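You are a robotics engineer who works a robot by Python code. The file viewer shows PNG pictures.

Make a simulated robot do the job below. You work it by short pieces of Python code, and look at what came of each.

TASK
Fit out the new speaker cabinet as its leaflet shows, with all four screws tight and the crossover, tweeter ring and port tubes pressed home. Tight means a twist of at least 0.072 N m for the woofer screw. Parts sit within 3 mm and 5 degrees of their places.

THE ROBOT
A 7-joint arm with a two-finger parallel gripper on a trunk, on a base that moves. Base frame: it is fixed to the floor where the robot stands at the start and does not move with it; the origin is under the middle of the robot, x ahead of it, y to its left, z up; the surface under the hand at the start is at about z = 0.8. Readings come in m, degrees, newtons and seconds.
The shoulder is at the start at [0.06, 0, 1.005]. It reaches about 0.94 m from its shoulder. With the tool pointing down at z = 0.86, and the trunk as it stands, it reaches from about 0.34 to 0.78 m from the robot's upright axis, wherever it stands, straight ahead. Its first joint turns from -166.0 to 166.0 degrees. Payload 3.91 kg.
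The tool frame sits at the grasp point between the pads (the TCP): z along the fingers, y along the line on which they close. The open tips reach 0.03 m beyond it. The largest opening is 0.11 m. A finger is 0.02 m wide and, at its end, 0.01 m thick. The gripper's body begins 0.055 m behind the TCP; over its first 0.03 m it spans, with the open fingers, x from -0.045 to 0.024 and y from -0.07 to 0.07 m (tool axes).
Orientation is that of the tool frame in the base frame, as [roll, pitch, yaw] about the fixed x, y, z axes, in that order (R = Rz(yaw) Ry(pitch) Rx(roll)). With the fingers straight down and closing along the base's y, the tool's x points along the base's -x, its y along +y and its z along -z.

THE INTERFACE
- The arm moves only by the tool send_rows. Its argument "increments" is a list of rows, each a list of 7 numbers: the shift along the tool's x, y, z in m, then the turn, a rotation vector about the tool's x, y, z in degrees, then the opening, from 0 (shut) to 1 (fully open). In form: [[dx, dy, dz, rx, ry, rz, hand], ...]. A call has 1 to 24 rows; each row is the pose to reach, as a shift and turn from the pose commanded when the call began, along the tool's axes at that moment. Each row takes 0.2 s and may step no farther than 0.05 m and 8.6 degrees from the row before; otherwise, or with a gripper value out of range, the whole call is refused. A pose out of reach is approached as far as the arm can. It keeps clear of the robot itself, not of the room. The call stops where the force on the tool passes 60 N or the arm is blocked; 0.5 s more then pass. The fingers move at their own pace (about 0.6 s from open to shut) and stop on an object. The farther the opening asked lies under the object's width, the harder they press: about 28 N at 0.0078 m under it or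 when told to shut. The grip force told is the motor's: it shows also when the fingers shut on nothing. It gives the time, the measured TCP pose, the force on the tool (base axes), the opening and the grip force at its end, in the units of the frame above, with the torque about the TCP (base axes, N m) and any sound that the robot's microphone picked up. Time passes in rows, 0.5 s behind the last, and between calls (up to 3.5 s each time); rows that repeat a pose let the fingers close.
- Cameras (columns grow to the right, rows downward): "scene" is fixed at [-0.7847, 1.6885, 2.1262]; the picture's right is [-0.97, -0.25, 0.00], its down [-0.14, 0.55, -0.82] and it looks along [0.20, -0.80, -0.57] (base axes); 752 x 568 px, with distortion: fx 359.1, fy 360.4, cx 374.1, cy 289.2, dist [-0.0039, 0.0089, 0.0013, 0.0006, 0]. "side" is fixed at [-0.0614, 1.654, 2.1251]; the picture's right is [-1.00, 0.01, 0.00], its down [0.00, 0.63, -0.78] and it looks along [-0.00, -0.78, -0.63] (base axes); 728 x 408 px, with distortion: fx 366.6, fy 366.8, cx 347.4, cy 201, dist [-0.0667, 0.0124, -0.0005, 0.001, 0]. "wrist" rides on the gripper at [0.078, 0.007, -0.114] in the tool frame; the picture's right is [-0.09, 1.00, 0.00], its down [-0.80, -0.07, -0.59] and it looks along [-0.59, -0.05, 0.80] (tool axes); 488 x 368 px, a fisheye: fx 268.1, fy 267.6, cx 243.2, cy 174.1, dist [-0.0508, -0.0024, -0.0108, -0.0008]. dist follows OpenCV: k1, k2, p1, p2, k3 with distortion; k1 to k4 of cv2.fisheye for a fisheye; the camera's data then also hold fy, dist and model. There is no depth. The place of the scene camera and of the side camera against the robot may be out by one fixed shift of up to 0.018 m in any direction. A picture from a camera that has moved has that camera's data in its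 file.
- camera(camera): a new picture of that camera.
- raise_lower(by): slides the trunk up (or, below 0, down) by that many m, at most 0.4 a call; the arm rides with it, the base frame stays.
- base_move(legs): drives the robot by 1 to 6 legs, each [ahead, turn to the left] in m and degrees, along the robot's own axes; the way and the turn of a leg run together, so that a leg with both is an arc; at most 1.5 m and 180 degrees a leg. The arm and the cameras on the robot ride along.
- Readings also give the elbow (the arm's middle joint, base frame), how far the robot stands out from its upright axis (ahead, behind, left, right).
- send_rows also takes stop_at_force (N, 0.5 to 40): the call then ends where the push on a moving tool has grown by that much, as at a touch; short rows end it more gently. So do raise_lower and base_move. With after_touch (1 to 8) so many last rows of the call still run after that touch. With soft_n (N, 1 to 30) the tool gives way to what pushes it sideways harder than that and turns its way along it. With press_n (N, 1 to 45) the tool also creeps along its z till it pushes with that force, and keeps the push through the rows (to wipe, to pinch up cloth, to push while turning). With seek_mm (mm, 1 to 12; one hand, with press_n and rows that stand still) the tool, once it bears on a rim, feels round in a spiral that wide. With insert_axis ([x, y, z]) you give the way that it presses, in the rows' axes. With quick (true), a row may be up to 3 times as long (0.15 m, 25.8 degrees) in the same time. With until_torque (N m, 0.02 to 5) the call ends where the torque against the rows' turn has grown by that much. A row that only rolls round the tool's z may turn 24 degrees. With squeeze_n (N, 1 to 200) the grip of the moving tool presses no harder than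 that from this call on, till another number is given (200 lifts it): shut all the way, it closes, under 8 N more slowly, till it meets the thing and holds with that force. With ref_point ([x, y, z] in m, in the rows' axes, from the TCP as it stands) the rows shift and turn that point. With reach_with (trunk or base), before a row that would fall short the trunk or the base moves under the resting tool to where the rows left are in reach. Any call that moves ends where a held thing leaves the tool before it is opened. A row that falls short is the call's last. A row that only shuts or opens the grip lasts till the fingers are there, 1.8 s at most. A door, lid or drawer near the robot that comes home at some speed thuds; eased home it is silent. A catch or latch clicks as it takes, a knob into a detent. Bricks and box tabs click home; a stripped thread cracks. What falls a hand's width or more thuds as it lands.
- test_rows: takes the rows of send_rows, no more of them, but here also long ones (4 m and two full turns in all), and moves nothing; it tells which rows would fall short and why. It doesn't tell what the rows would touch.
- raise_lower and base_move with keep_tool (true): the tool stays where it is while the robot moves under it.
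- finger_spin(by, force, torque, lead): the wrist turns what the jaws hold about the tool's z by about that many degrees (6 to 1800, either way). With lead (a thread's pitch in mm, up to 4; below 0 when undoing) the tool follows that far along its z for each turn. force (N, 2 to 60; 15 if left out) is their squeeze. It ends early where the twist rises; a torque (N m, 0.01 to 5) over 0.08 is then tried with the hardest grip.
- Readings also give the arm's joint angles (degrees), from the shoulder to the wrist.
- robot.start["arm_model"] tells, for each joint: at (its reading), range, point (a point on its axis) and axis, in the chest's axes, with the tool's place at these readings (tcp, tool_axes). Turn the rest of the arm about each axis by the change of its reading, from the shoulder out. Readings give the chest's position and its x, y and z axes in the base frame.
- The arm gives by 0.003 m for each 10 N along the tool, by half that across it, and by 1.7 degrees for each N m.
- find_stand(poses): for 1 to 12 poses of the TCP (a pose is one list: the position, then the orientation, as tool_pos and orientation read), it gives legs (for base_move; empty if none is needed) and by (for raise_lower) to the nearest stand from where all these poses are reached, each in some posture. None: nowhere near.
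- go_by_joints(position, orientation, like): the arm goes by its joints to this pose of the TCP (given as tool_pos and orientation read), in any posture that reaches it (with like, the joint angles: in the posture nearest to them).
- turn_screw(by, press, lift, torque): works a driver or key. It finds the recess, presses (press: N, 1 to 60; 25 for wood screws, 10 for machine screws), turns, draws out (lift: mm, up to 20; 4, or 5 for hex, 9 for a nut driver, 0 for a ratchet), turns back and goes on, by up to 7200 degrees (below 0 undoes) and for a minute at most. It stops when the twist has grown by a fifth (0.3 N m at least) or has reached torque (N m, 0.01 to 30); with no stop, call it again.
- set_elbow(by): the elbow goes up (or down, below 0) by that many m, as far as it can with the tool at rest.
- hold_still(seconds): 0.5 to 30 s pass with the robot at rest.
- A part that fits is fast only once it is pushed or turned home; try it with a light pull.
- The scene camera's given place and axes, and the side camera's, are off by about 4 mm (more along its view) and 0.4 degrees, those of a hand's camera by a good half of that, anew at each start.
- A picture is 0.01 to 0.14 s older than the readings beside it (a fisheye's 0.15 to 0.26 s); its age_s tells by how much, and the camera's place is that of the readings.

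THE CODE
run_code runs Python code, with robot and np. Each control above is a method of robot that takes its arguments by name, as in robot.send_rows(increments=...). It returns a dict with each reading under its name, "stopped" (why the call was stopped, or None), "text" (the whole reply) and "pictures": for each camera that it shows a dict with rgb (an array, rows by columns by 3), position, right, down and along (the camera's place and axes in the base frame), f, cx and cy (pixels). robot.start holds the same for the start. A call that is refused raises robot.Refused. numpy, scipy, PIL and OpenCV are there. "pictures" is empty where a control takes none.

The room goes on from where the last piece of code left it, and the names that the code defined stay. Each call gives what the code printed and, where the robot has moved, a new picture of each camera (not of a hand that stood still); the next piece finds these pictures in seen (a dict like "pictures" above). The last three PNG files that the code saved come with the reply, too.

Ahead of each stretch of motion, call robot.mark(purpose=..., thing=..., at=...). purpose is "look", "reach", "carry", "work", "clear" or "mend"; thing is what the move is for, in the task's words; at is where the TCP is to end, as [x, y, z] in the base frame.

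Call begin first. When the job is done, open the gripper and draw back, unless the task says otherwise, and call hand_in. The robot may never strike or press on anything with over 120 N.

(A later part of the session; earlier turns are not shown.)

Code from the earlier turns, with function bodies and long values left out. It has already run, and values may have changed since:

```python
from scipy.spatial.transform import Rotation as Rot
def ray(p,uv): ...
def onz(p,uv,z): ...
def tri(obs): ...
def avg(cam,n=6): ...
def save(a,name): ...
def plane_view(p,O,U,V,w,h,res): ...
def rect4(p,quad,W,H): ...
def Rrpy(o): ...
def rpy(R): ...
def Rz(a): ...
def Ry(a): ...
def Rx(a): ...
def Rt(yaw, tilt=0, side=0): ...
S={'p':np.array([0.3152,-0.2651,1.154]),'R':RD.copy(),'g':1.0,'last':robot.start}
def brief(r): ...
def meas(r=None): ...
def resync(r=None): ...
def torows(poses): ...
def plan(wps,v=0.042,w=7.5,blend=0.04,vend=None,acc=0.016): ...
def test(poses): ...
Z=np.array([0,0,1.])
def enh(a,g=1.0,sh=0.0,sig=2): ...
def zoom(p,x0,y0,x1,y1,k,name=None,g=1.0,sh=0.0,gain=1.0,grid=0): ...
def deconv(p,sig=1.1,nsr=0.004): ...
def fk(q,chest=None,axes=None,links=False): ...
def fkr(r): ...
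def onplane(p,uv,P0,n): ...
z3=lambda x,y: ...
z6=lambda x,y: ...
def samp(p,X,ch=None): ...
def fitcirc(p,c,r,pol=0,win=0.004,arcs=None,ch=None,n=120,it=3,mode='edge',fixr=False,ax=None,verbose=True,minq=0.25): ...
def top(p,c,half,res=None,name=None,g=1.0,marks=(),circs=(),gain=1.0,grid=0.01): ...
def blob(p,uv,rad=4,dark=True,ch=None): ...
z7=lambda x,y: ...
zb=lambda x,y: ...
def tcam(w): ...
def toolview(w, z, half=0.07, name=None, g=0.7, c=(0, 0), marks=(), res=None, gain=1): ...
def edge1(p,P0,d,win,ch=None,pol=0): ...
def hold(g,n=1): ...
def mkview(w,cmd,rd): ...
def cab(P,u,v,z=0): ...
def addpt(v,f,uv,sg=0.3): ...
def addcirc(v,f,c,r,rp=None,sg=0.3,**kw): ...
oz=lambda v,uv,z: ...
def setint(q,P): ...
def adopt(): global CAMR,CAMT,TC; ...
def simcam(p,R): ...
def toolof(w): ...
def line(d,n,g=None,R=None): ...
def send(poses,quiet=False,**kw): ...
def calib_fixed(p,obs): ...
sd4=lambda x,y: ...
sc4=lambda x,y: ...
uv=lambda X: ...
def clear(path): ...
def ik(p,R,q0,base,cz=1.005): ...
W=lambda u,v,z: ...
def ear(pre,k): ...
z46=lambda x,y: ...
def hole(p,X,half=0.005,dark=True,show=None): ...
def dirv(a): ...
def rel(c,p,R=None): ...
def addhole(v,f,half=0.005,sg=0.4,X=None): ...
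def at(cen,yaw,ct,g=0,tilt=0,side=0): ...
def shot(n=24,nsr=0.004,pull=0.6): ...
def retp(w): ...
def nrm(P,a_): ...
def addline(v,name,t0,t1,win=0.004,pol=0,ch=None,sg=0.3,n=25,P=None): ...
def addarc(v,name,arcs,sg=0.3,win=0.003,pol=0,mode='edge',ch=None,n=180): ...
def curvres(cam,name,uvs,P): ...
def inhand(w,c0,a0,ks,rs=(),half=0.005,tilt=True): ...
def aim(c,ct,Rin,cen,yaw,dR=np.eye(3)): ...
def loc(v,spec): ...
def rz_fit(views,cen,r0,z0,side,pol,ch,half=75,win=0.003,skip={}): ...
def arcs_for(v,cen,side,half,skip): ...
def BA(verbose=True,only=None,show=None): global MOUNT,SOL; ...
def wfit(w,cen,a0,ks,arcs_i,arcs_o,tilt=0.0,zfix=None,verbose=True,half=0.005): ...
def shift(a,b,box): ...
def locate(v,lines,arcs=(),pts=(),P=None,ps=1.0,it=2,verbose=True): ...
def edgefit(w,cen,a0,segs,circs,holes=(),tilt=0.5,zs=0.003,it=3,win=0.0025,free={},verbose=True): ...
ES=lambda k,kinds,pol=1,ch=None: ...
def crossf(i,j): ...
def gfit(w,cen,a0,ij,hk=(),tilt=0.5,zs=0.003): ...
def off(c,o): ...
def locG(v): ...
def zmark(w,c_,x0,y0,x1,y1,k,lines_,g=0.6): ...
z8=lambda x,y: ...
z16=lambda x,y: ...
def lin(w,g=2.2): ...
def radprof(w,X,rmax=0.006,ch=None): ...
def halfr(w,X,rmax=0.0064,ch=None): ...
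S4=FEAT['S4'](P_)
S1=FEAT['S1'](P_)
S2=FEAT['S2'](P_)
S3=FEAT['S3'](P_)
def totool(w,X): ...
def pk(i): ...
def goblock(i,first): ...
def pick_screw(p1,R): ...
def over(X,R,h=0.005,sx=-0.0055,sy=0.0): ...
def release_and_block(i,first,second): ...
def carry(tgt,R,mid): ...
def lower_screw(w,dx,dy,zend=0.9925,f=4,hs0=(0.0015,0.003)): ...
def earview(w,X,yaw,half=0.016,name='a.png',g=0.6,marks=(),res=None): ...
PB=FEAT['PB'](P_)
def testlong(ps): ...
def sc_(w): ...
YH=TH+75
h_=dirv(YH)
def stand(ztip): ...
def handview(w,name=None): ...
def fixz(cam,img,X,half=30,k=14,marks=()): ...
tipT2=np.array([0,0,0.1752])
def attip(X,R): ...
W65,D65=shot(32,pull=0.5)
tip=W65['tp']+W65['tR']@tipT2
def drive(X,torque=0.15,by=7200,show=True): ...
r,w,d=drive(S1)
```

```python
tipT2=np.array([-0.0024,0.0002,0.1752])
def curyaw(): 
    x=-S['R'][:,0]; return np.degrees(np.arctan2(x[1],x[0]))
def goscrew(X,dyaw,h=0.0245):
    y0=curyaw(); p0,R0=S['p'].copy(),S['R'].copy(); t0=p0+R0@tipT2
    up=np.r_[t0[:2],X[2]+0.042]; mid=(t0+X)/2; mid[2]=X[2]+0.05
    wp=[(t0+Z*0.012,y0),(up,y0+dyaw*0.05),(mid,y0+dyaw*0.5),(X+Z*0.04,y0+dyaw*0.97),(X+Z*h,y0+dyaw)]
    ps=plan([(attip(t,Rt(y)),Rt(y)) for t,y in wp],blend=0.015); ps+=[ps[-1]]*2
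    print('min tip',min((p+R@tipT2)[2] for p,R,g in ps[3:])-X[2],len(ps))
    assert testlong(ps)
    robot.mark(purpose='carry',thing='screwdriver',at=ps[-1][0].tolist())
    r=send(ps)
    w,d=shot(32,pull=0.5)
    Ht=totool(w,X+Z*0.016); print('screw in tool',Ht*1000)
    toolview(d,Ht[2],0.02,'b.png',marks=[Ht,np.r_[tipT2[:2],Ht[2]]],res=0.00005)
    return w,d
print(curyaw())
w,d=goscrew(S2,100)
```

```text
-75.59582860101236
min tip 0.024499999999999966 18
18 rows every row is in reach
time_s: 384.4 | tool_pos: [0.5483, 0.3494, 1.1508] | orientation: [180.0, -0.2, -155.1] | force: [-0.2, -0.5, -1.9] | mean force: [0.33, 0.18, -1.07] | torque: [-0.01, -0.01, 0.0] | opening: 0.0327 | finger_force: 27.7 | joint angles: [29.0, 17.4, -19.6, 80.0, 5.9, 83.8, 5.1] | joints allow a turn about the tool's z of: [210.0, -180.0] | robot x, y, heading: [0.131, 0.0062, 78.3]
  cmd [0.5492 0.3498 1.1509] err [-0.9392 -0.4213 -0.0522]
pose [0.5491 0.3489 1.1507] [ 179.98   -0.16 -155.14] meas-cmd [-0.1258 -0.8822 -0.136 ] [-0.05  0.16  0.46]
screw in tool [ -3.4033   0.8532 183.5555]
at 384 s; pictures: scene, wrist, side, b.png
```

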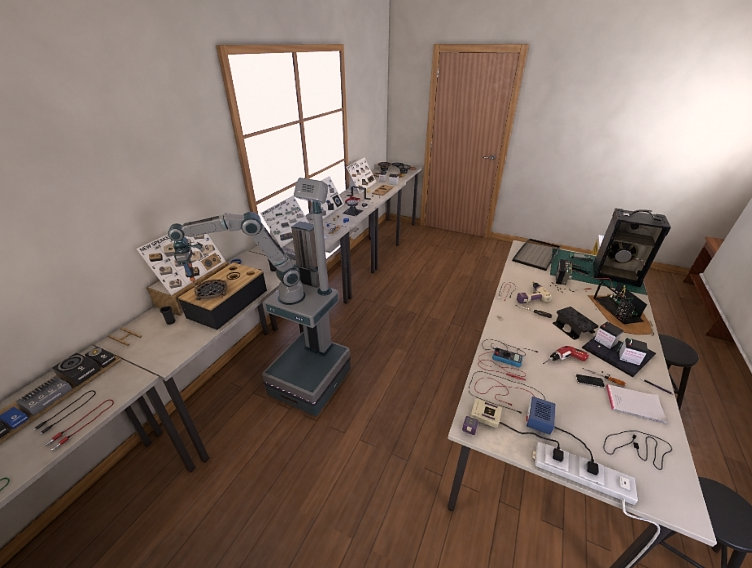

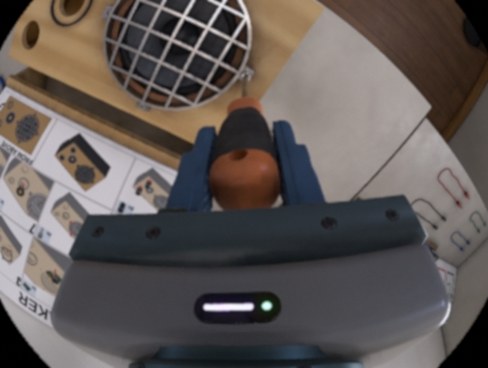

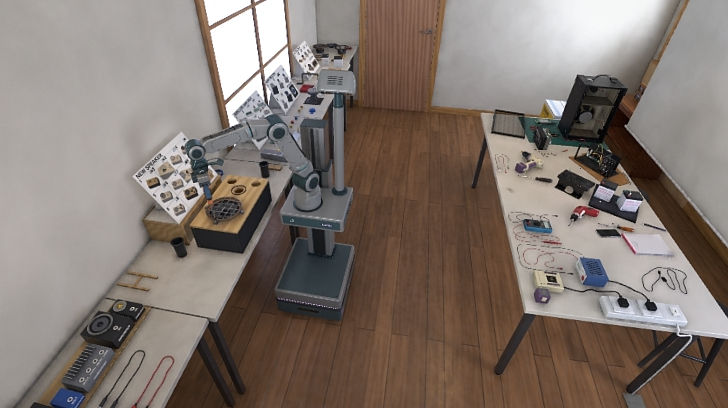

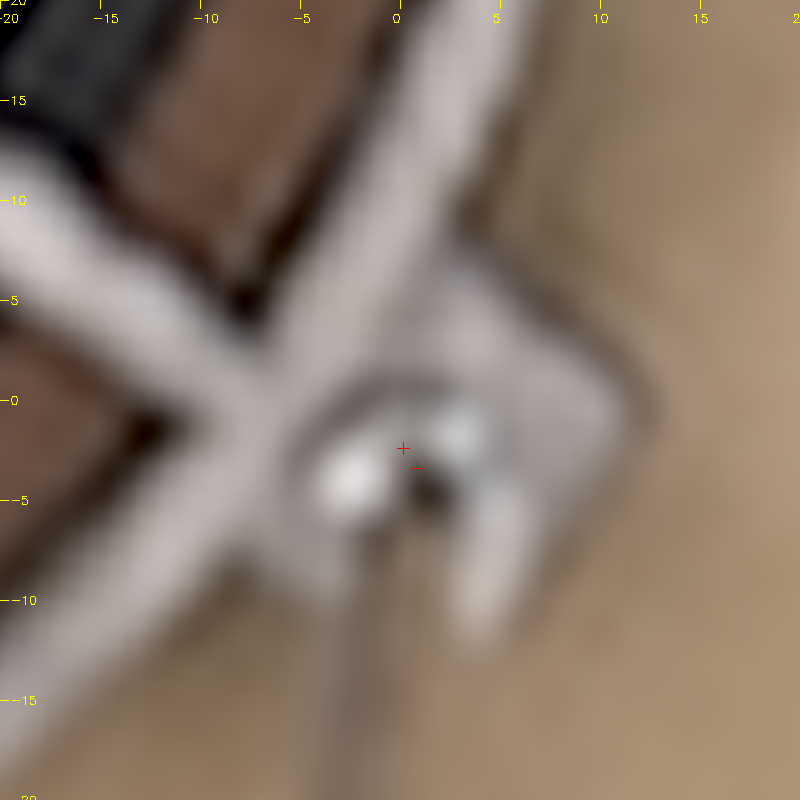

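```python
def nudge(dx,dy,dz=0.002):
    R=S['R']; p1=S['p']+R[:,0]*dx+R[:,1]*dy-Z*dz
    return send([(p1,R,0),(p1,R,0)],quiet=True)
def driveall(X,n=4):
    robot.mark(purpose='work',thing='woofer screw',at=attip(X+Z*0.012,S['R']).tolist())
    tot=0
    for i in range(n):
        r,w,d=drive(X); tot+=r.get('turned',0)
        extra=[k for k in r if k not in ('stopped','text','time_s','tool_pos','orientation','force','torque','opening','finger_force','joint angles','elbow','trunk travel left (down, up)','robot x, y, heading','stands out','chest position','chest axes','turned','pictures')]
        if r['stopped'] or extra or r.get('turned',0)<200: break
    print('total',tot,extra); return r,w,d
nudge(-0.001,-0.0007)
r,w,d=driveall(S2,3)
```

```text
time_s: 443.0 | tool_pos: [0.5516, 0.3528, 1.1461] | orientation: [-179.8, -0.4, 44.2] | force: [0.3, -0.2, -1.4] | torque: [-0.03, -0.01, 0.01] | opening: 0.0325 | finger_force: 28.3 | joint angles: [9.8, 22.0, -47.6, 80.3, 16.4, 84.3, 157.4] | turned: 878.0
pose [0.5534 0.352  1.1463] [-179.84   -0.43   44.23] meas-cmd [ 1.8447 -0.8079  0.1522] [-0.01 -0.05  0.03]
tip-S [ 1.1  0.4 19.9] screw in tool [ -3.5  -0.3 178.1]
time_s: 484.6 | tool_pos: [0.5514, 0.3502, 1.1388] | orientation: [179.8, -0.4, -118.7] | force: [-0.3, -0.6, 0.8] | torque: [-0.13, 0.08, 0.0] | opening: 0.0325 | finger_force: 28.1 | joint angles: [32.8, 17.6, -14.6, 81.1, 4.3, 82.2, -30.3] | turned: 874.0 | stopped: the twist has grown
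pose [0.5513 0.3491 1.1387] [ 179.88   -0.4  -118.65] meas-cmd [-0.078  -1.1315 -0.0624] [-0.04 -0.07  0.05]
tip-S [ 0.1 -0.6 12.4] screw in tool [ -2.9   0.6 170.6]
total 1752.0 []
at 485 s; pictures: scene, wrist, side, b.png
```

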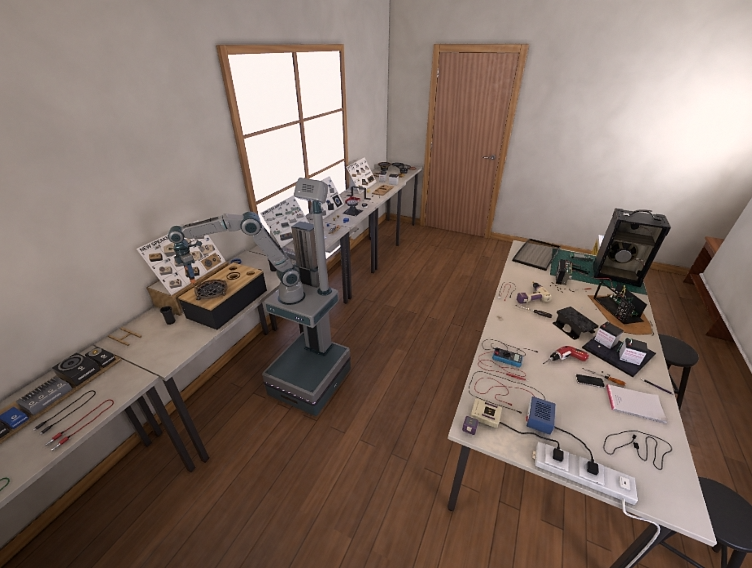

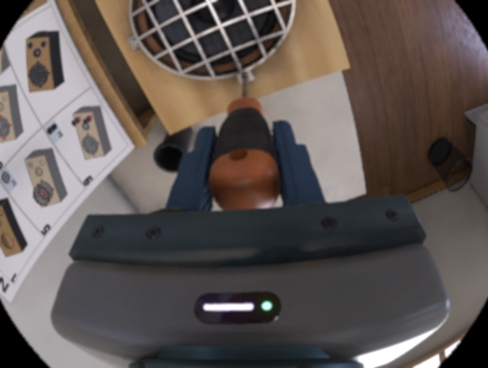

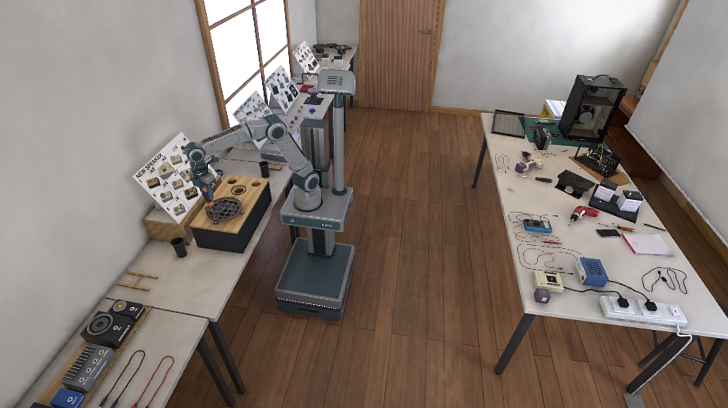

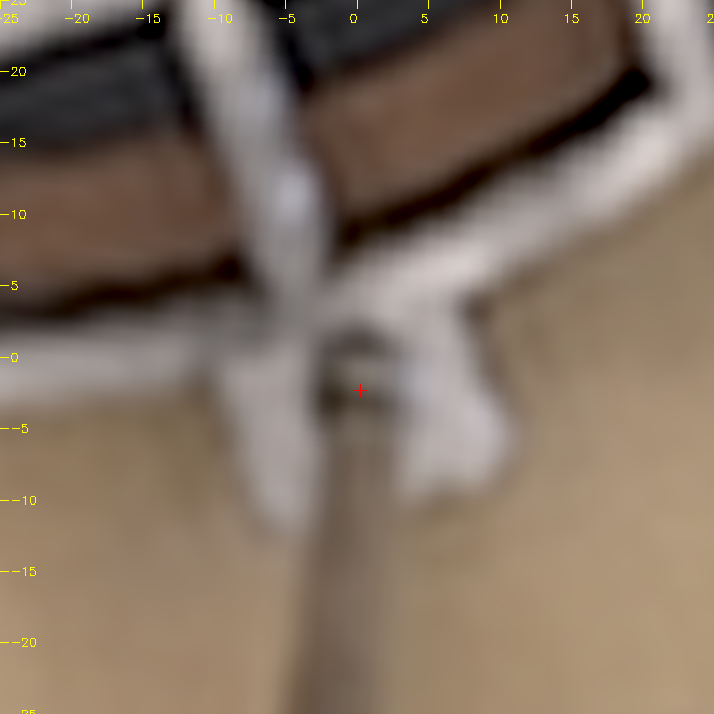

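```python
tipT2=np.array([-0.0025,0.0006,0.1752])
w,d=goscrew(S4,20,h=0.0235)
```

```text
min tip 0.023499999999999854 8
8 rows every row is in reach
time_s: 486.2 | tool_pos: [0.4412, 0.2762, 1.1484] | orientation: [-179.5, -0.3, -98.6] | force: [-0.8, -0.5, -1.1] | mean force: [-0.29, -0.19, -2.07] | torque: [0.03, -0.02, -0.01] | opening: 0.0325 | finger_force: 27.7 | joint angles: [30.4, -3.6, -12.3, 105.3, -1.4, 78.1, -45.3] | joints allow a turn about the tool's z of: [220.0, -120.0] | robot x, y, heading: [0.131, 0.0062, 78.3]
  cmd [0.4418 0.2739 1.1499] err [-0.6149  2.3379 -1.4522]
pose [0.441  0.2742 1.148 ] [-179.48   -0.3   -98.6 ] meas-cmd [-0.8416  0.3014 -1.8276] [-0.38 -0.47  0.09]
screw in tool [ -3.2877   1.357  180.8526]
at 486 s; pictures: scene, wrist, side, b.png
```

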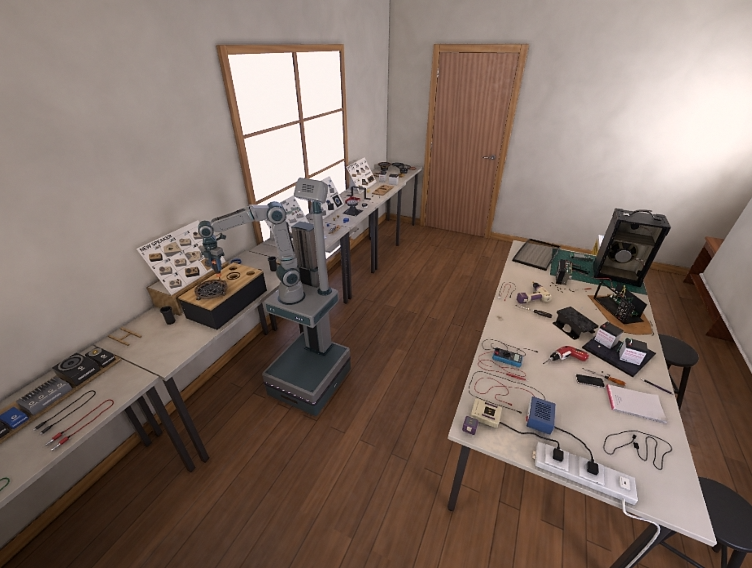

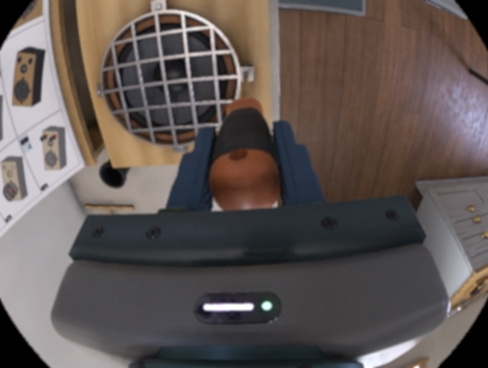

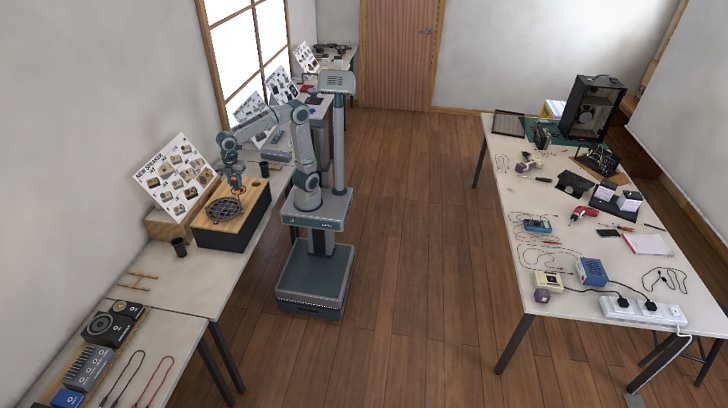

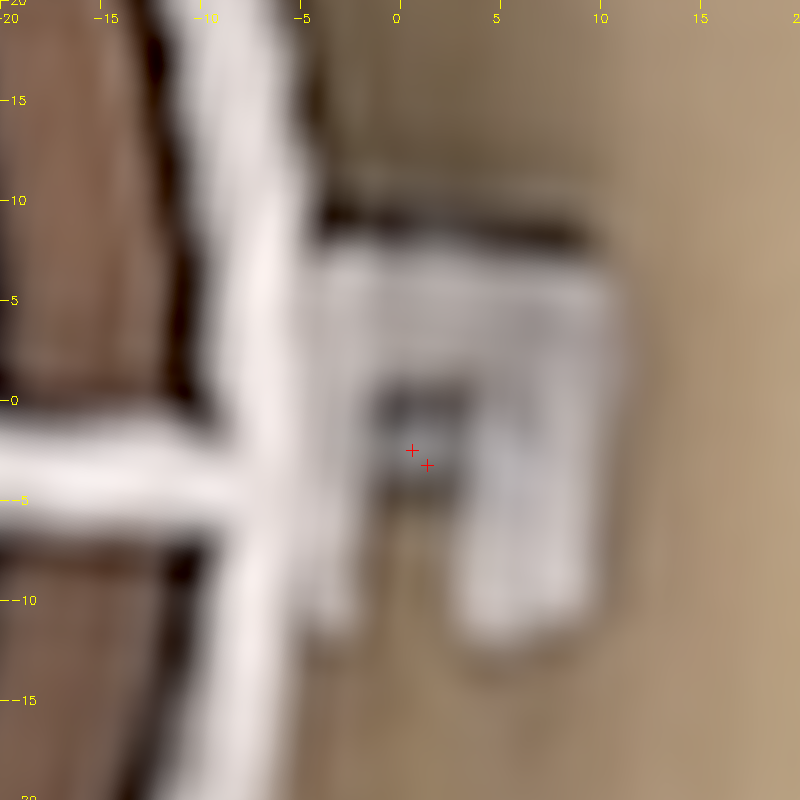

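```python
nudge(-0.001,0.0004,0.0)
r,w,d=driveall(S4,3)
```

```text
time_s: 539.9 | tool_pos: [0.4406, 0.2772, 1.1482] | orientation: [-179.9, -0.5, 80.3] | force: [0.5, 0.6, -2.6] | torque: [-0.03, -0.01, -0.05] | opening: 0.0323 | finger_force: 27.7 | joint angles: [29.8, -3.7, -13.2, 105.4, -0.4, 77.9, 135.4] | turned: 483.0
pose [0.4422 0.277  1.1476] [-179.9    -0.58   80.23] meas-cmd [ 1.6219 -0.2317 -0.5827] [ 0.08 -0.01 -0.07]
tip-S [ 0.8 -0.2 21.2] screw in tool [ -2.5  -0.2 179.4]
time_s: 589.9 | tool_pos: [0.4405, 0.2758, 1.146] | orientation: [-179.8, -0.4, 99.9] | force: [0.6, 1.1, -0.1] | torque: [0.01, 0.03, 0.01] | opening: 0.0323 | finger_force: 28.2 | joint angles: [25.1, -3.5, -17.5, 105.5, -0.6, 77.8, 116.1] | turned: 1003.0
pose [0.4414 0.2767 1.1454] [-179.8    -0.47   99.88] meas-cmd [ 0.9383  0.9364 -0.597 ] [ 0.07  0.01 -0.02]
tip-S [ 0.  -0.7 19. ] screw in tool [ -1.8   0.7 177.2]
time_s: 606.3 | tool_pos: [0.4401, 0.2767, 1.138] | orientation: [-179.8, 0.1, -163.1] | force: [1.0, 0.4, 0.4] | torque: [0.03, 0.05, 0.01] | opening: 0.0322 | finger_force: 28.5 | joint angles: [20.8, -3.5, -21.3, 106.5, -1.6, 76.9, 20.0] | turned: 257.0 | stopped: the twist has grown
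pose [0.4405 0.2765 1.1377] [-179.79    0.06 -163.18] meas-cmd [ 0.3739 -0.1868 -0.2737] [-0.03  0.03 -0.08]
tip-S [ 1.5  0.8 11.4] screw in tool [ -0.9   0.2 169.6]
total 1743.0 []
at 606 s; pictures: scene, wrist, side, b.png
```

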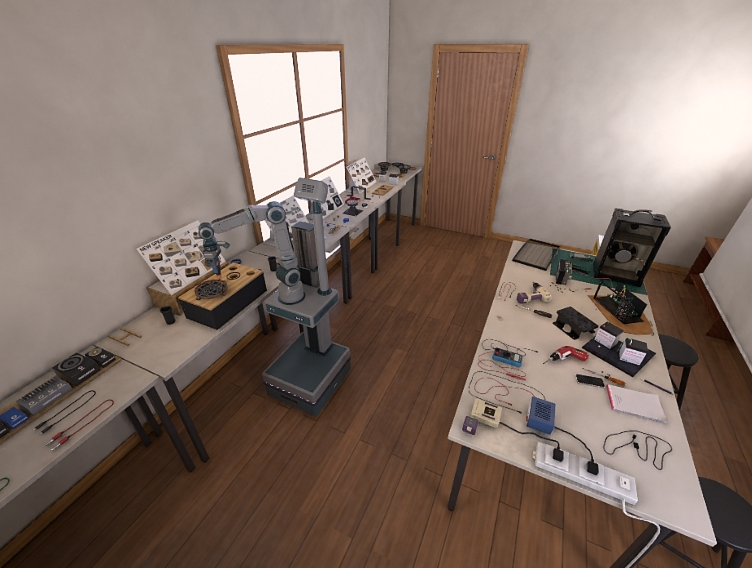

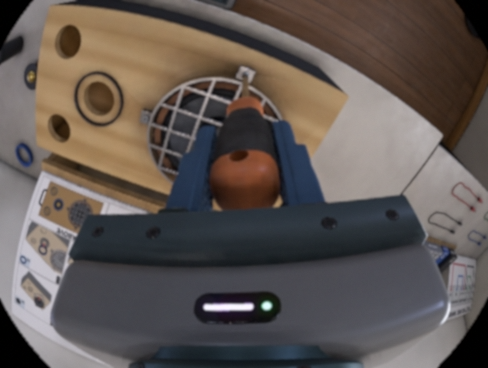

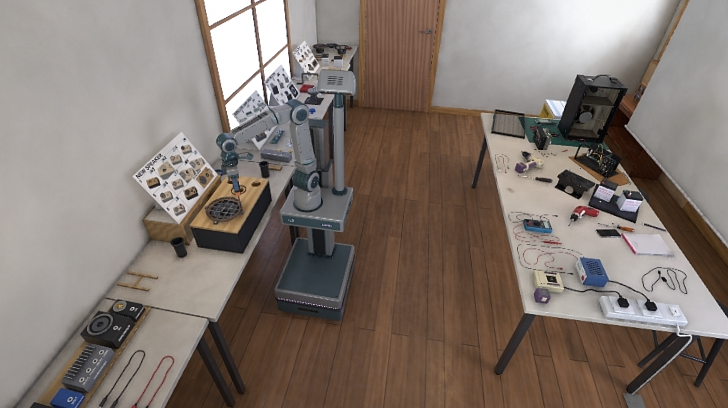

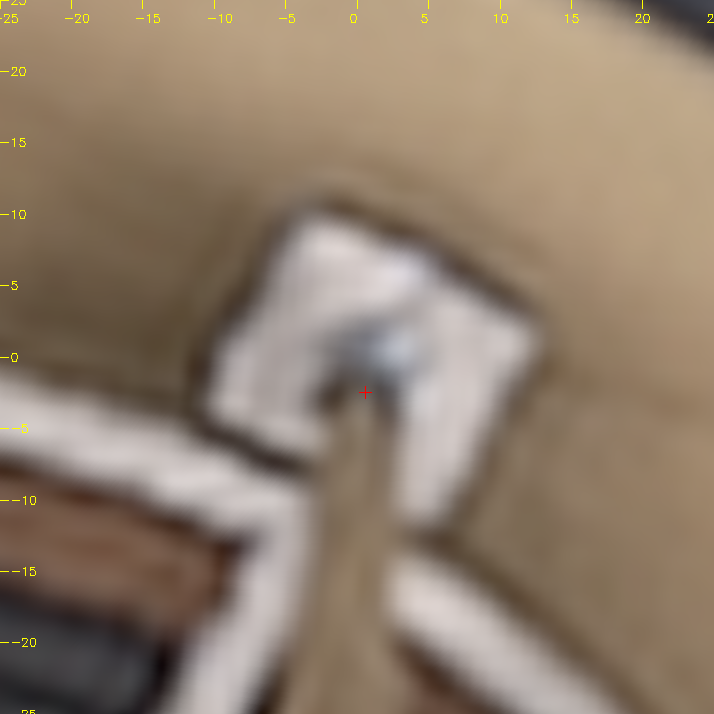

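```python
w,d=goscrew(S3,40,h=0.0245)
```

```text
min tip 0.024499999999999966 10
10 rows every row is in reach
time_s: 608.4 | tool_pos: [0.6255, 0.2384, 1.1504] | orientation: [179.8, -0.2, -123.5] | force: [0.9, 0.3, -1.8] | mean force: [0.33, -0.8, -1.24] | torque: [0.03, -0.03, -0.02] | opening: 0.0322 | finger_force: 28.0 | joint angles: [39.9, 21.2, -27.4, 75.8, 9.6, 85.6, -44.5] | joints allow a turn about the tool's z of: [250.0, -130.0] | robot x, y, heading: [0.131, 0.0062, 78.3]
  cmd [0.625  0.2388 1.1509] err [ 0.4503 -0.4307 -0.4522]
pose [0.6259 0.2375 1.1503] [ 179.83   -0.19 -123.55] meas-cmd [ 0.8073 -1.3257 -0.5222] [-0.06  0.25 -0.43]
screw in tool [ -3.7456   1.4744 183.172 ]
at 608 s; pictures: scene, wrist, side, b.png
```

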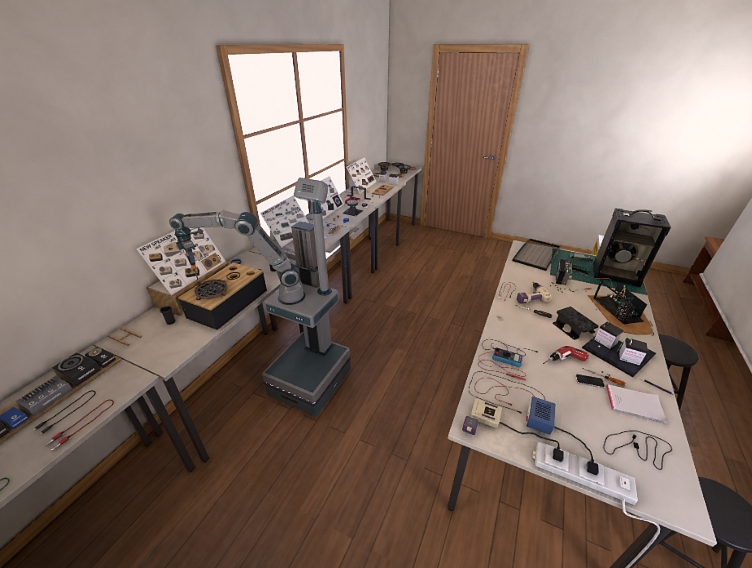

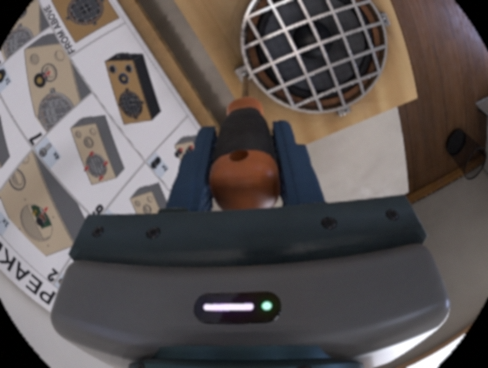

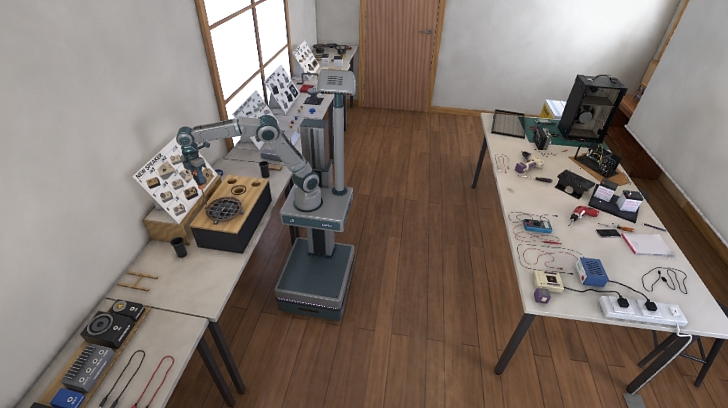

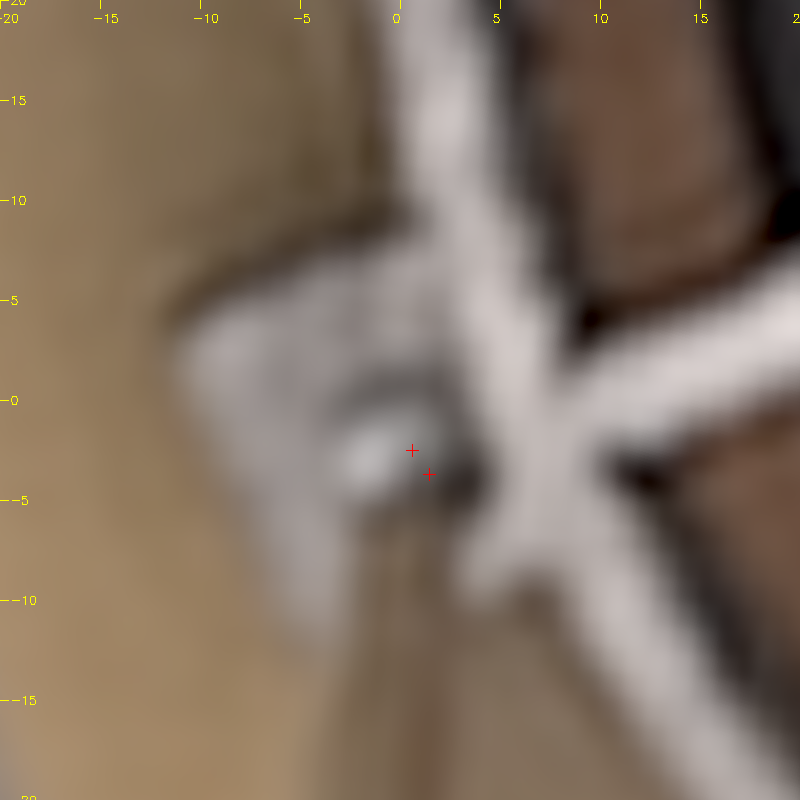

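```python
nudge(-0.0009,-0.0002,0.002)
r,w,d=driveall(S3,3)
```

```text
time_s: 669.7 | tool_pos: [0.6261, 0.243, 1.1461] | orientation: [-179.9, -0.3, 28.3] | force: [-0.2, 0.0, -1.0] | torque: [0.0, -0.02, 0.02] | opening: 0.0322 | finger_force: 27.9 | joint angles: [21.0, 28.3, -58.2, 76.6, 24.0, 87.5, 153.3] | turned: 969.0
pose [0.628  0.2416 1.1465] [-179.88   -0.27   28.3 ] meas-cmd [ 1.9443 -1.354   0.441 ] [ 0.    0.03 -0.  ]
tip-S [ 0.8 -0.6 20.2] screw in tool [ -2.9  -0.3 178.4]
time_s: 712.6 | tool_pos: [0.6256, 0.2424, 1.1394] | orientation: [-179.6, -0.5, -132.9] | force: [0.0, 0.9, 0.8] | torque: [-0.01, 0.08, -0.1] | opening: 0.0321 | finger_force: 28.2 | joint angles: [45.0, 20.5, -18.6, 77.4, 5.8, 83.4, -31.9] | turned: 898.0 | stopped: the twist has grown
pose [0.6259 0.2417 1.1392] [-179.61   -0.56 -132.9 ] meas-cmd [ 0.2619 -0.6909 -0.1883] [-0.04  0.05  0.  ]
tip-S [ 0.9  0.6 12.8] screw in tool [ -1.4   0.8 171.1]
total 1867.0 []
at 713 s; pictures: scene, wrist, side, b.png
```

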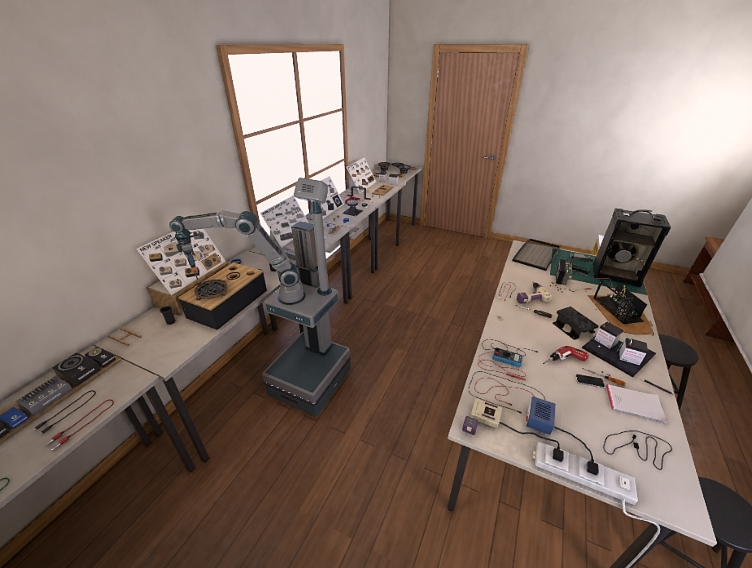

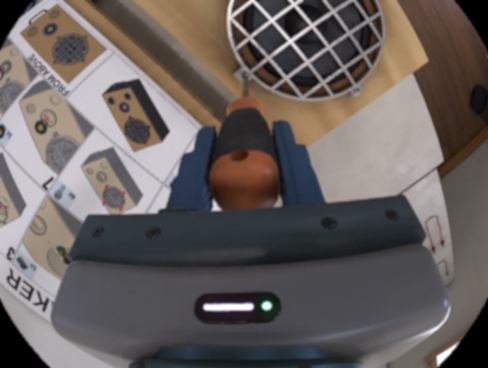

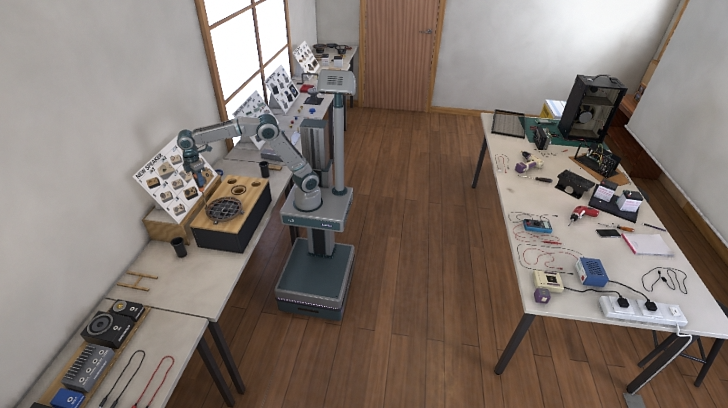

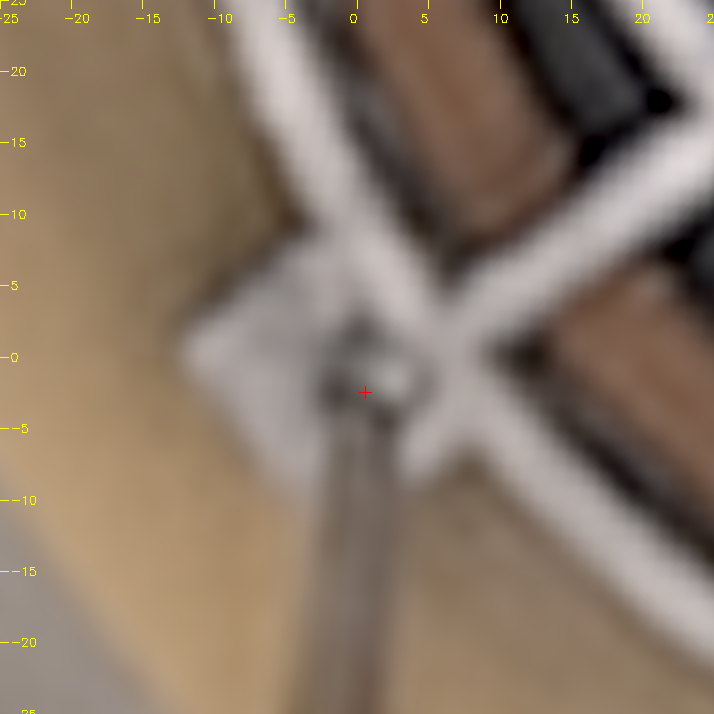

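```python
for i in range(3):
    r=robot.hold_still(seconds=0.5); print(r['torque'],r['mean force'],r['orientation'])
S['last']=r
```

```text
[-0.04, 0.13, -0.04] [-0.53, 0.61, 0.61] [-179.4, -0.6, -132.8]
[0.0, 0.11, -0.04] [-0.8, -0.02, 0.71] [-179.4, -0.6, -132.8]
[-0.01, 0.1, -0.06] [-0.56, 0.09, 0.38] [-179.4, -0.6, -132.8]
at 714 s; pictures: scene, wrist, side
```

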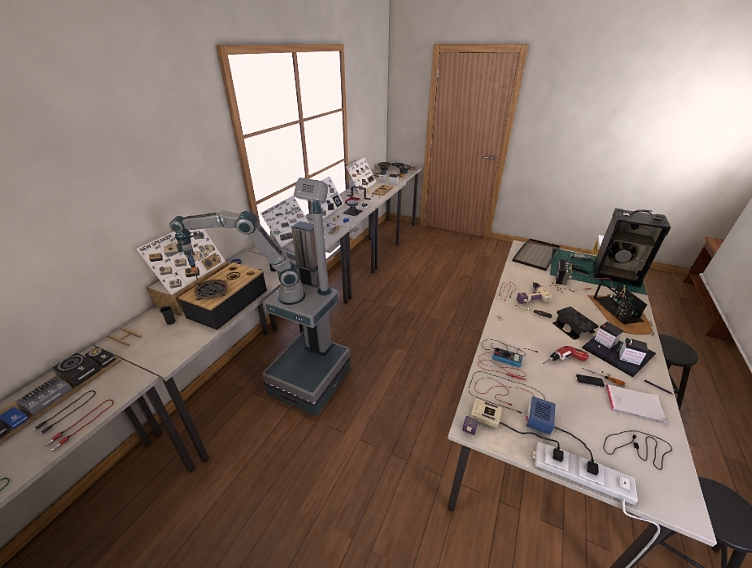

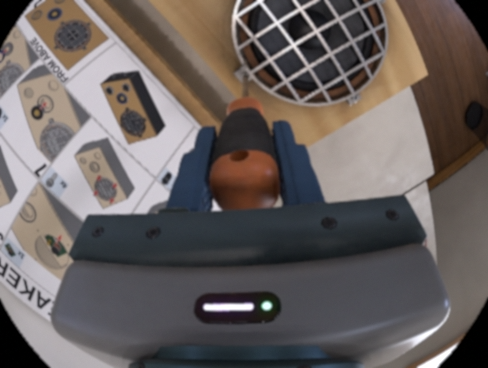

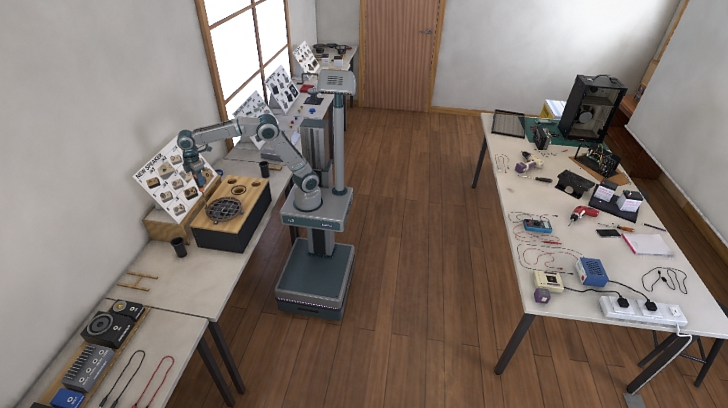

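```python
resync(); S['p']=S['p']+np.array([0.0001,-0.0005,0])
R0=S['R'].copy(); y0=curyaw(); t0=S['p']+R0@tipT2
robot.mark(purpose='work',thing='woofer screw',at=S['p'].tolist())
pre=[(t0-Z*0.0015-R0@tipT2,R0,0),(t0-Z*0.003-R0@tipT2,R0,0),(t0-Z*0.003-R0@tipT2,R0,0)]
r=send(pre)
ps=[(t0-Z*0.003-(R0@Rz(a))@tipT2,R0@Rz(a),0) for a in np.arange(1.5,36.1,1.5)]
r=send(ps,until_torque=0.17); print(r['text'])
print('turned',Rot.from_matrix(R0.T@meas()[1]).as_rotvec(degrees=True))
for i in range(2):
    r=robot.hold_still(seconds=0.5); print(r['torque'],r['mean force'],r['orientation'])
S['last']=r
```

```text
time_s: 714.8 | tool_pos: [0.6242, 0.2424, 1.1381] | orientation: [-179.3, -0.5, -132.7] | force: [0.2, -0.7, 6.6] | torque: [-0.11, 0.03, -0.03] | opening: 0.0321 | finger_force: 28.2 | joint angles: [44.8, 20.4, -18.7, 77.7, 5.5, 83.0, -31.7] | joints allow a turn about the tool's z of: [240.0, -150.0] | robot x, y, heading: [0.131, 0.0062, 78.3]
  cmd [0.6258 0.2422 1.1364] err [-1.6  0.2  1.7]
time_s: 717.2 | tool_pos: [0.6253, 0.2418, 1.1386] | orientation: [-179.8, -0.5, -144.4] | force: [-0.1, 0.0, -0.2] | torque: [0.02, 0.05, 0.05] | opening: 0.0321 | finger_force: 28.0 | joint angles: [43.9, 20.7, -20.6, 77.4, 6.7, 83.5, -21.1] | joints allow a turn about the tool's z of: [230.0, -160.0] | robot x, y, heading: [0.131, 0.0062, 78.3] | stopped in row 10: the torque grew by the amount asked; the commanded pose is now the measured one
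  cmd [0.6253 0.2418 1.1386] err [0. 0. 0.]
time_s: 717.2
tool_pos: [0.6253, 0.2418, 1.1386]
orientation: [-179.8, -0.5, -144.4]
force: [-0.1, 0.0, -0.2]
torque: [0.02, 0.05, 0.05]
opening: 0.0321
finger_force: 28.0
joint angles: [43.9, 20.7, -20.6, 77.4, 6.7, 83.5, -21.1]
elbow: [0.288, 0.1483, 1.348]
joints allow a turn about the tool's z of: [230.0, -160.0]
trunk travel left (down, up): [-0.45, 0.16]
robot x, y, heading: [0.131, 0.0062, 78.3]
stands out: [0.385, 0.256, 0.258, 0.497]
chest position: [0.1294, 0.007, 1.0059]
chest axes: [[0.1994, 0.9799, 0.0], [-0.9799, 0.1994, 0.0], [0.0, 0.0, 1.0]]
stopped in row 10: the torque grew by the amount asked; the commanded pose is now the measured one
turned [-0.51   -0.0187 11.5999]
[-0.05, 0.15, 0.01] [-0.68, -0.05, 0.07] [-179.8, -0.4, -144.4]
[-0.01, 0.12, 0.01] [-0.92, 0.03, 0.27] [-179.8, -0.4, -144.4]
at 718 s; pictures: scene, wrist, side
```

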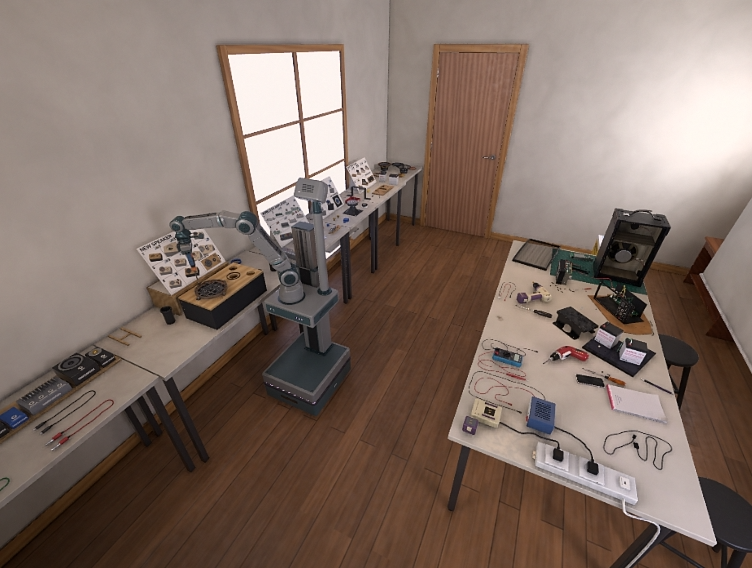

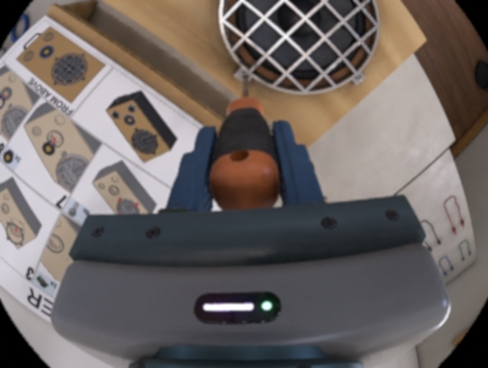

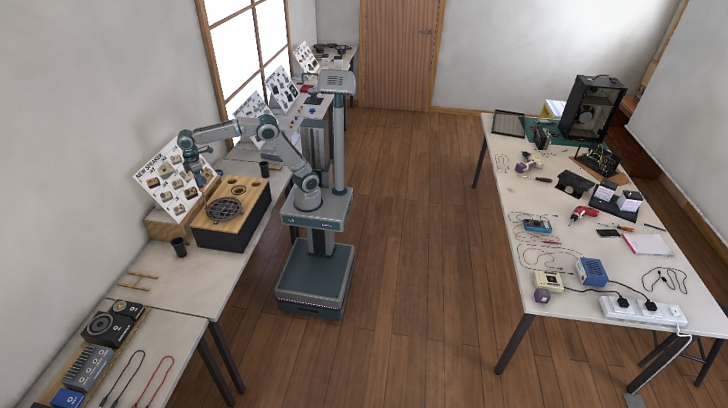

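```python
tipT2=np.array([-0.0022,0.0005,0.1752])
y0=curyaw(); p0,R0=S['p'].copy(),S['R'].copy(); t0=p0+R0@tipT2
Rl=Rt(YH,-3.6); print(Rl@tipT2/0.1752, (Rl@tipT2/0.1752)@h_)
wp=[(t0+Z*0.015,R0),(np.r_[t0[:2],1.0],Rt(y0+3)),(np.r_[PB[:2]+[0.005,0.03],1.005],Rt(YH-2)),(np.r_[PB[:2],0.96],Rt(YH)),(np.r_[PB[:2],0.87],Rt(YH,-1)),(np.r_[PB[:2],0.828],Rl)]
ps=plan([(attip(t,R),R) for t,R in wp],v=0.038,blend=0.02,acc=0.014,vend=0.005)
for p,R,g in ps: print((p+R@tipT2-PB).round(3),end=' ')
assert testlong(ps)
robot.mark(purpose='carry',thing='screwdriver',at=attip(np.r_[PB[:2],0.8147],Rl).tolist())
r=send(ps)
ps=[(attip(np.r_[PB[:2],z],Rl),Rl,0) for z in np.arange(0.825,0.806,-0.0016)]
r=send(ps,stop_at_force=3.5)
W70,D70=shot(24,pull=0.7)
TIP1=W70['tp']+W70['tR']@tipT2; print('tip',(TIP1-PB)*1000,'tcp',(W70['tp']-PB)*1000)
top(D70,PB,0.05,name='b.png',g=0.7,circs=[(PB,0.0244)],marks=[PB]);
```

```text
[-0.0244 -0.044  -0.9988] -0.05025822042804512
[0.069 0.234 0.029] [0.066 0.224 0.047] [0.056 0.191 0.05 ] [0.045 0.157 0.051] [0.034 0.123 0.052] [0.023 0.088 0.052] [0.013 0.054 0.053] [0.004 0.025 0.044] [0.001 0.006 0.015] [ 0.     0.    -0.019] [ 0.     0.    -0.055] [-0.    -0.    -0.089] [-0.    -0.    -0.112] [ 0.     0.    -0.123] 14 rows every row is in reach
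time_s: 721.3 | tool_pos: [0.5632, 0.0134, 0.9995] | orientation: [-179.7, -3.2, -115.7] | force: [-0.1, -0.1, -0.9] | torque: [-0.02, -0.03, 0.0] | opening: 0.0321 | finger_force: 27.8 | joint angles: [60.1, 13.4, -27.5, 111.9, 3.4, 56.9, -74.7] | joints allow a turn about the tool's z of: [300.0, -100.0] | robot x, y, heading: [0.131, 0.0062, 78.3]
  cmd [0.561  0.0155 1.003 ] err [ 2.1654 -2.0793 -3.4924]
time_s: 723.6 | tool_pos: [0.5634, 0.0155, 0.9894] | orientation: [-179.6, -3.3, -115.7] | force: [0.0, 0.1, 1.0] | torque: [-0.05, 0.0, 0.0] | opening: 0.0321 | finger_force: 27.6 | joint angles: [60.1, 14.2, -27.3, 112.8, 3.8, 55.2, -74.7] | joints allow a turn about the tool's z of: [300.0, -100.0] | robot x, y, heading: [0.131, 0.0062, 78.3] | stopped in row 9: the force on the tool changed by as much as was asked; the commanded pose now lies on the row's line, as far along as the tool got
  cmd [0.561  0.0155 0.9894] err [2.3654 0.0207 0.    ]
pose [0.5627 0.0149 0.9895] [-179.6    -3.34 -115.71] meas-cmd [ 1.6264 -0.6185  0.1225] [ 0.06 -0.47  0.04]
tip [   3.0737   -0.4236 -136.6599] tcp [ 5.8996  7.0966 38.3703]
at 724 s; pictures: scene, wrist, side, b.png
```

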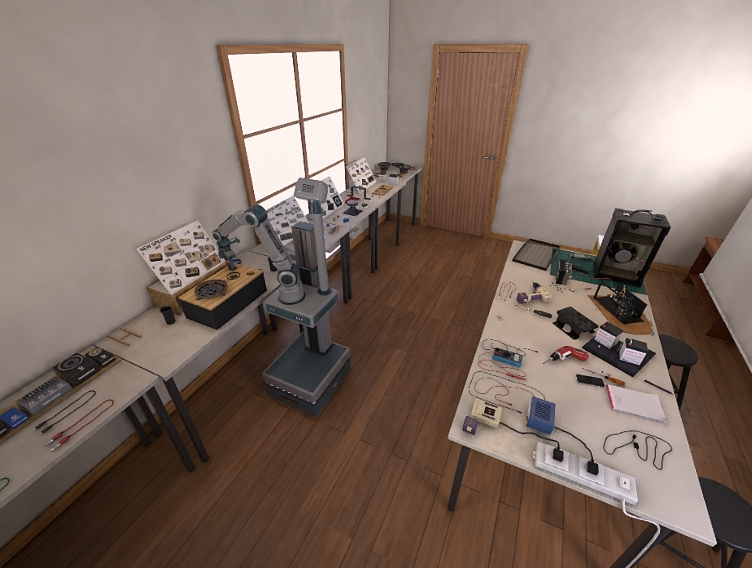

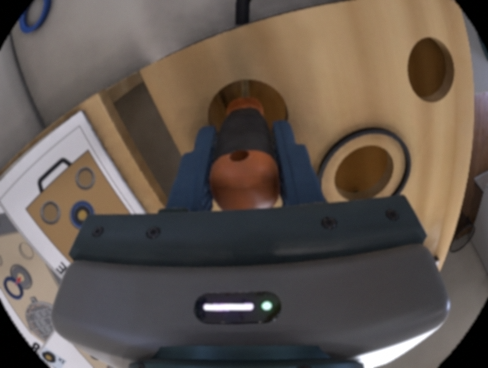

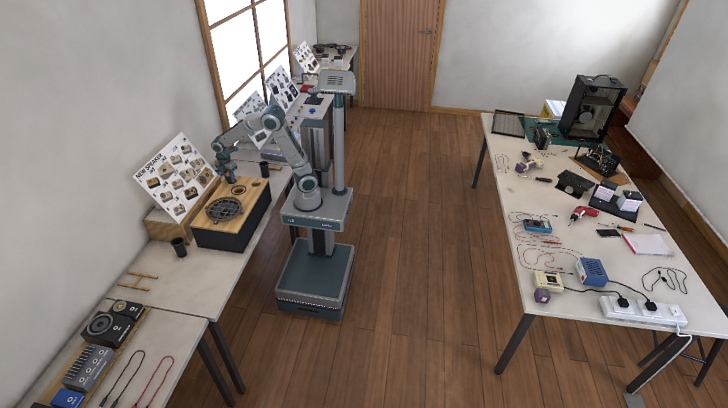

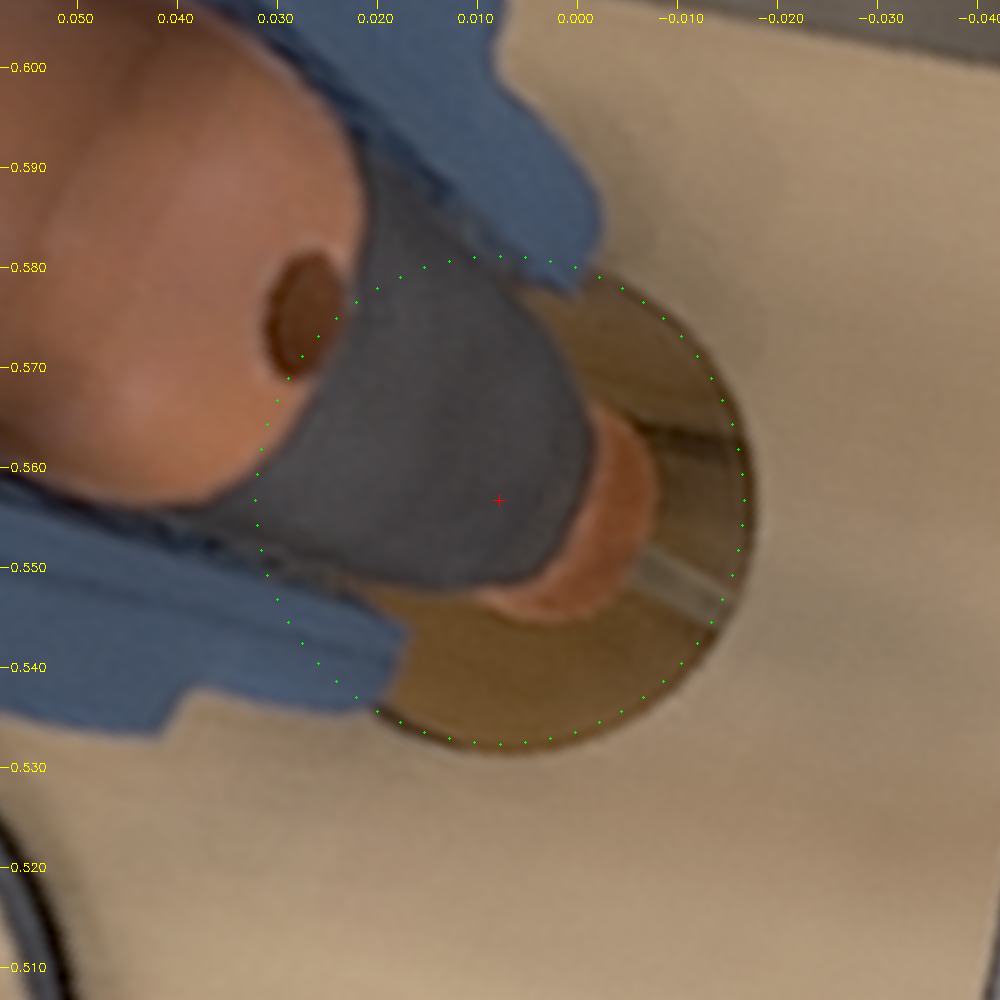

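```python
robot.mark(purpose='reach',thing='screwdriver',at=(S['p']).tolist())
r=send([(S['p'].copy(),S['R'].copy(),0.35)]*3)
W71,D71=shot(24,pull=0.3)
a=toolview(D70,-0.013,0.035,c=(0.01,0),res=0.0001); b=toolview(D71,-0.013,0.035,c=(0.01,0),res=0.0001)
save(np.hstack([a,b]),'a.png')
```

```text
time_s: 724.6 | tool_pos: [0.5634, 0.0155, 0.9893] | orientation: [-179.5, -3.4, -115.7] | force: [-0.4, 0.5, -0.3] | mean force: [0.19, -0.22, -0.11] | torque: [0.0, 0.04, -0.03] | opening: 0.0381 | finger_force: 0.4 | joint angles: [60.1, 14.2, -27.3, 112.8, 3.8, 55.2, -74.7] | joints allow a turn about the tool's z of: [300.0, -100.0] | robot x, y, heading: [0.131, 0.0062, 78.3]
  cmd [0.5622 0.015  0.9895] err [ 1.2269  0.4536 -0.1858]
pose [0.5627 0.0149 0.9894] [-179.56   -3.39 -115.71] meas-cmd [ 0.5155 -0.188  -0.1212] [-0.03 -0.32  0.03]
at 725 s; pictures: scene, wrist, side, a.png
```

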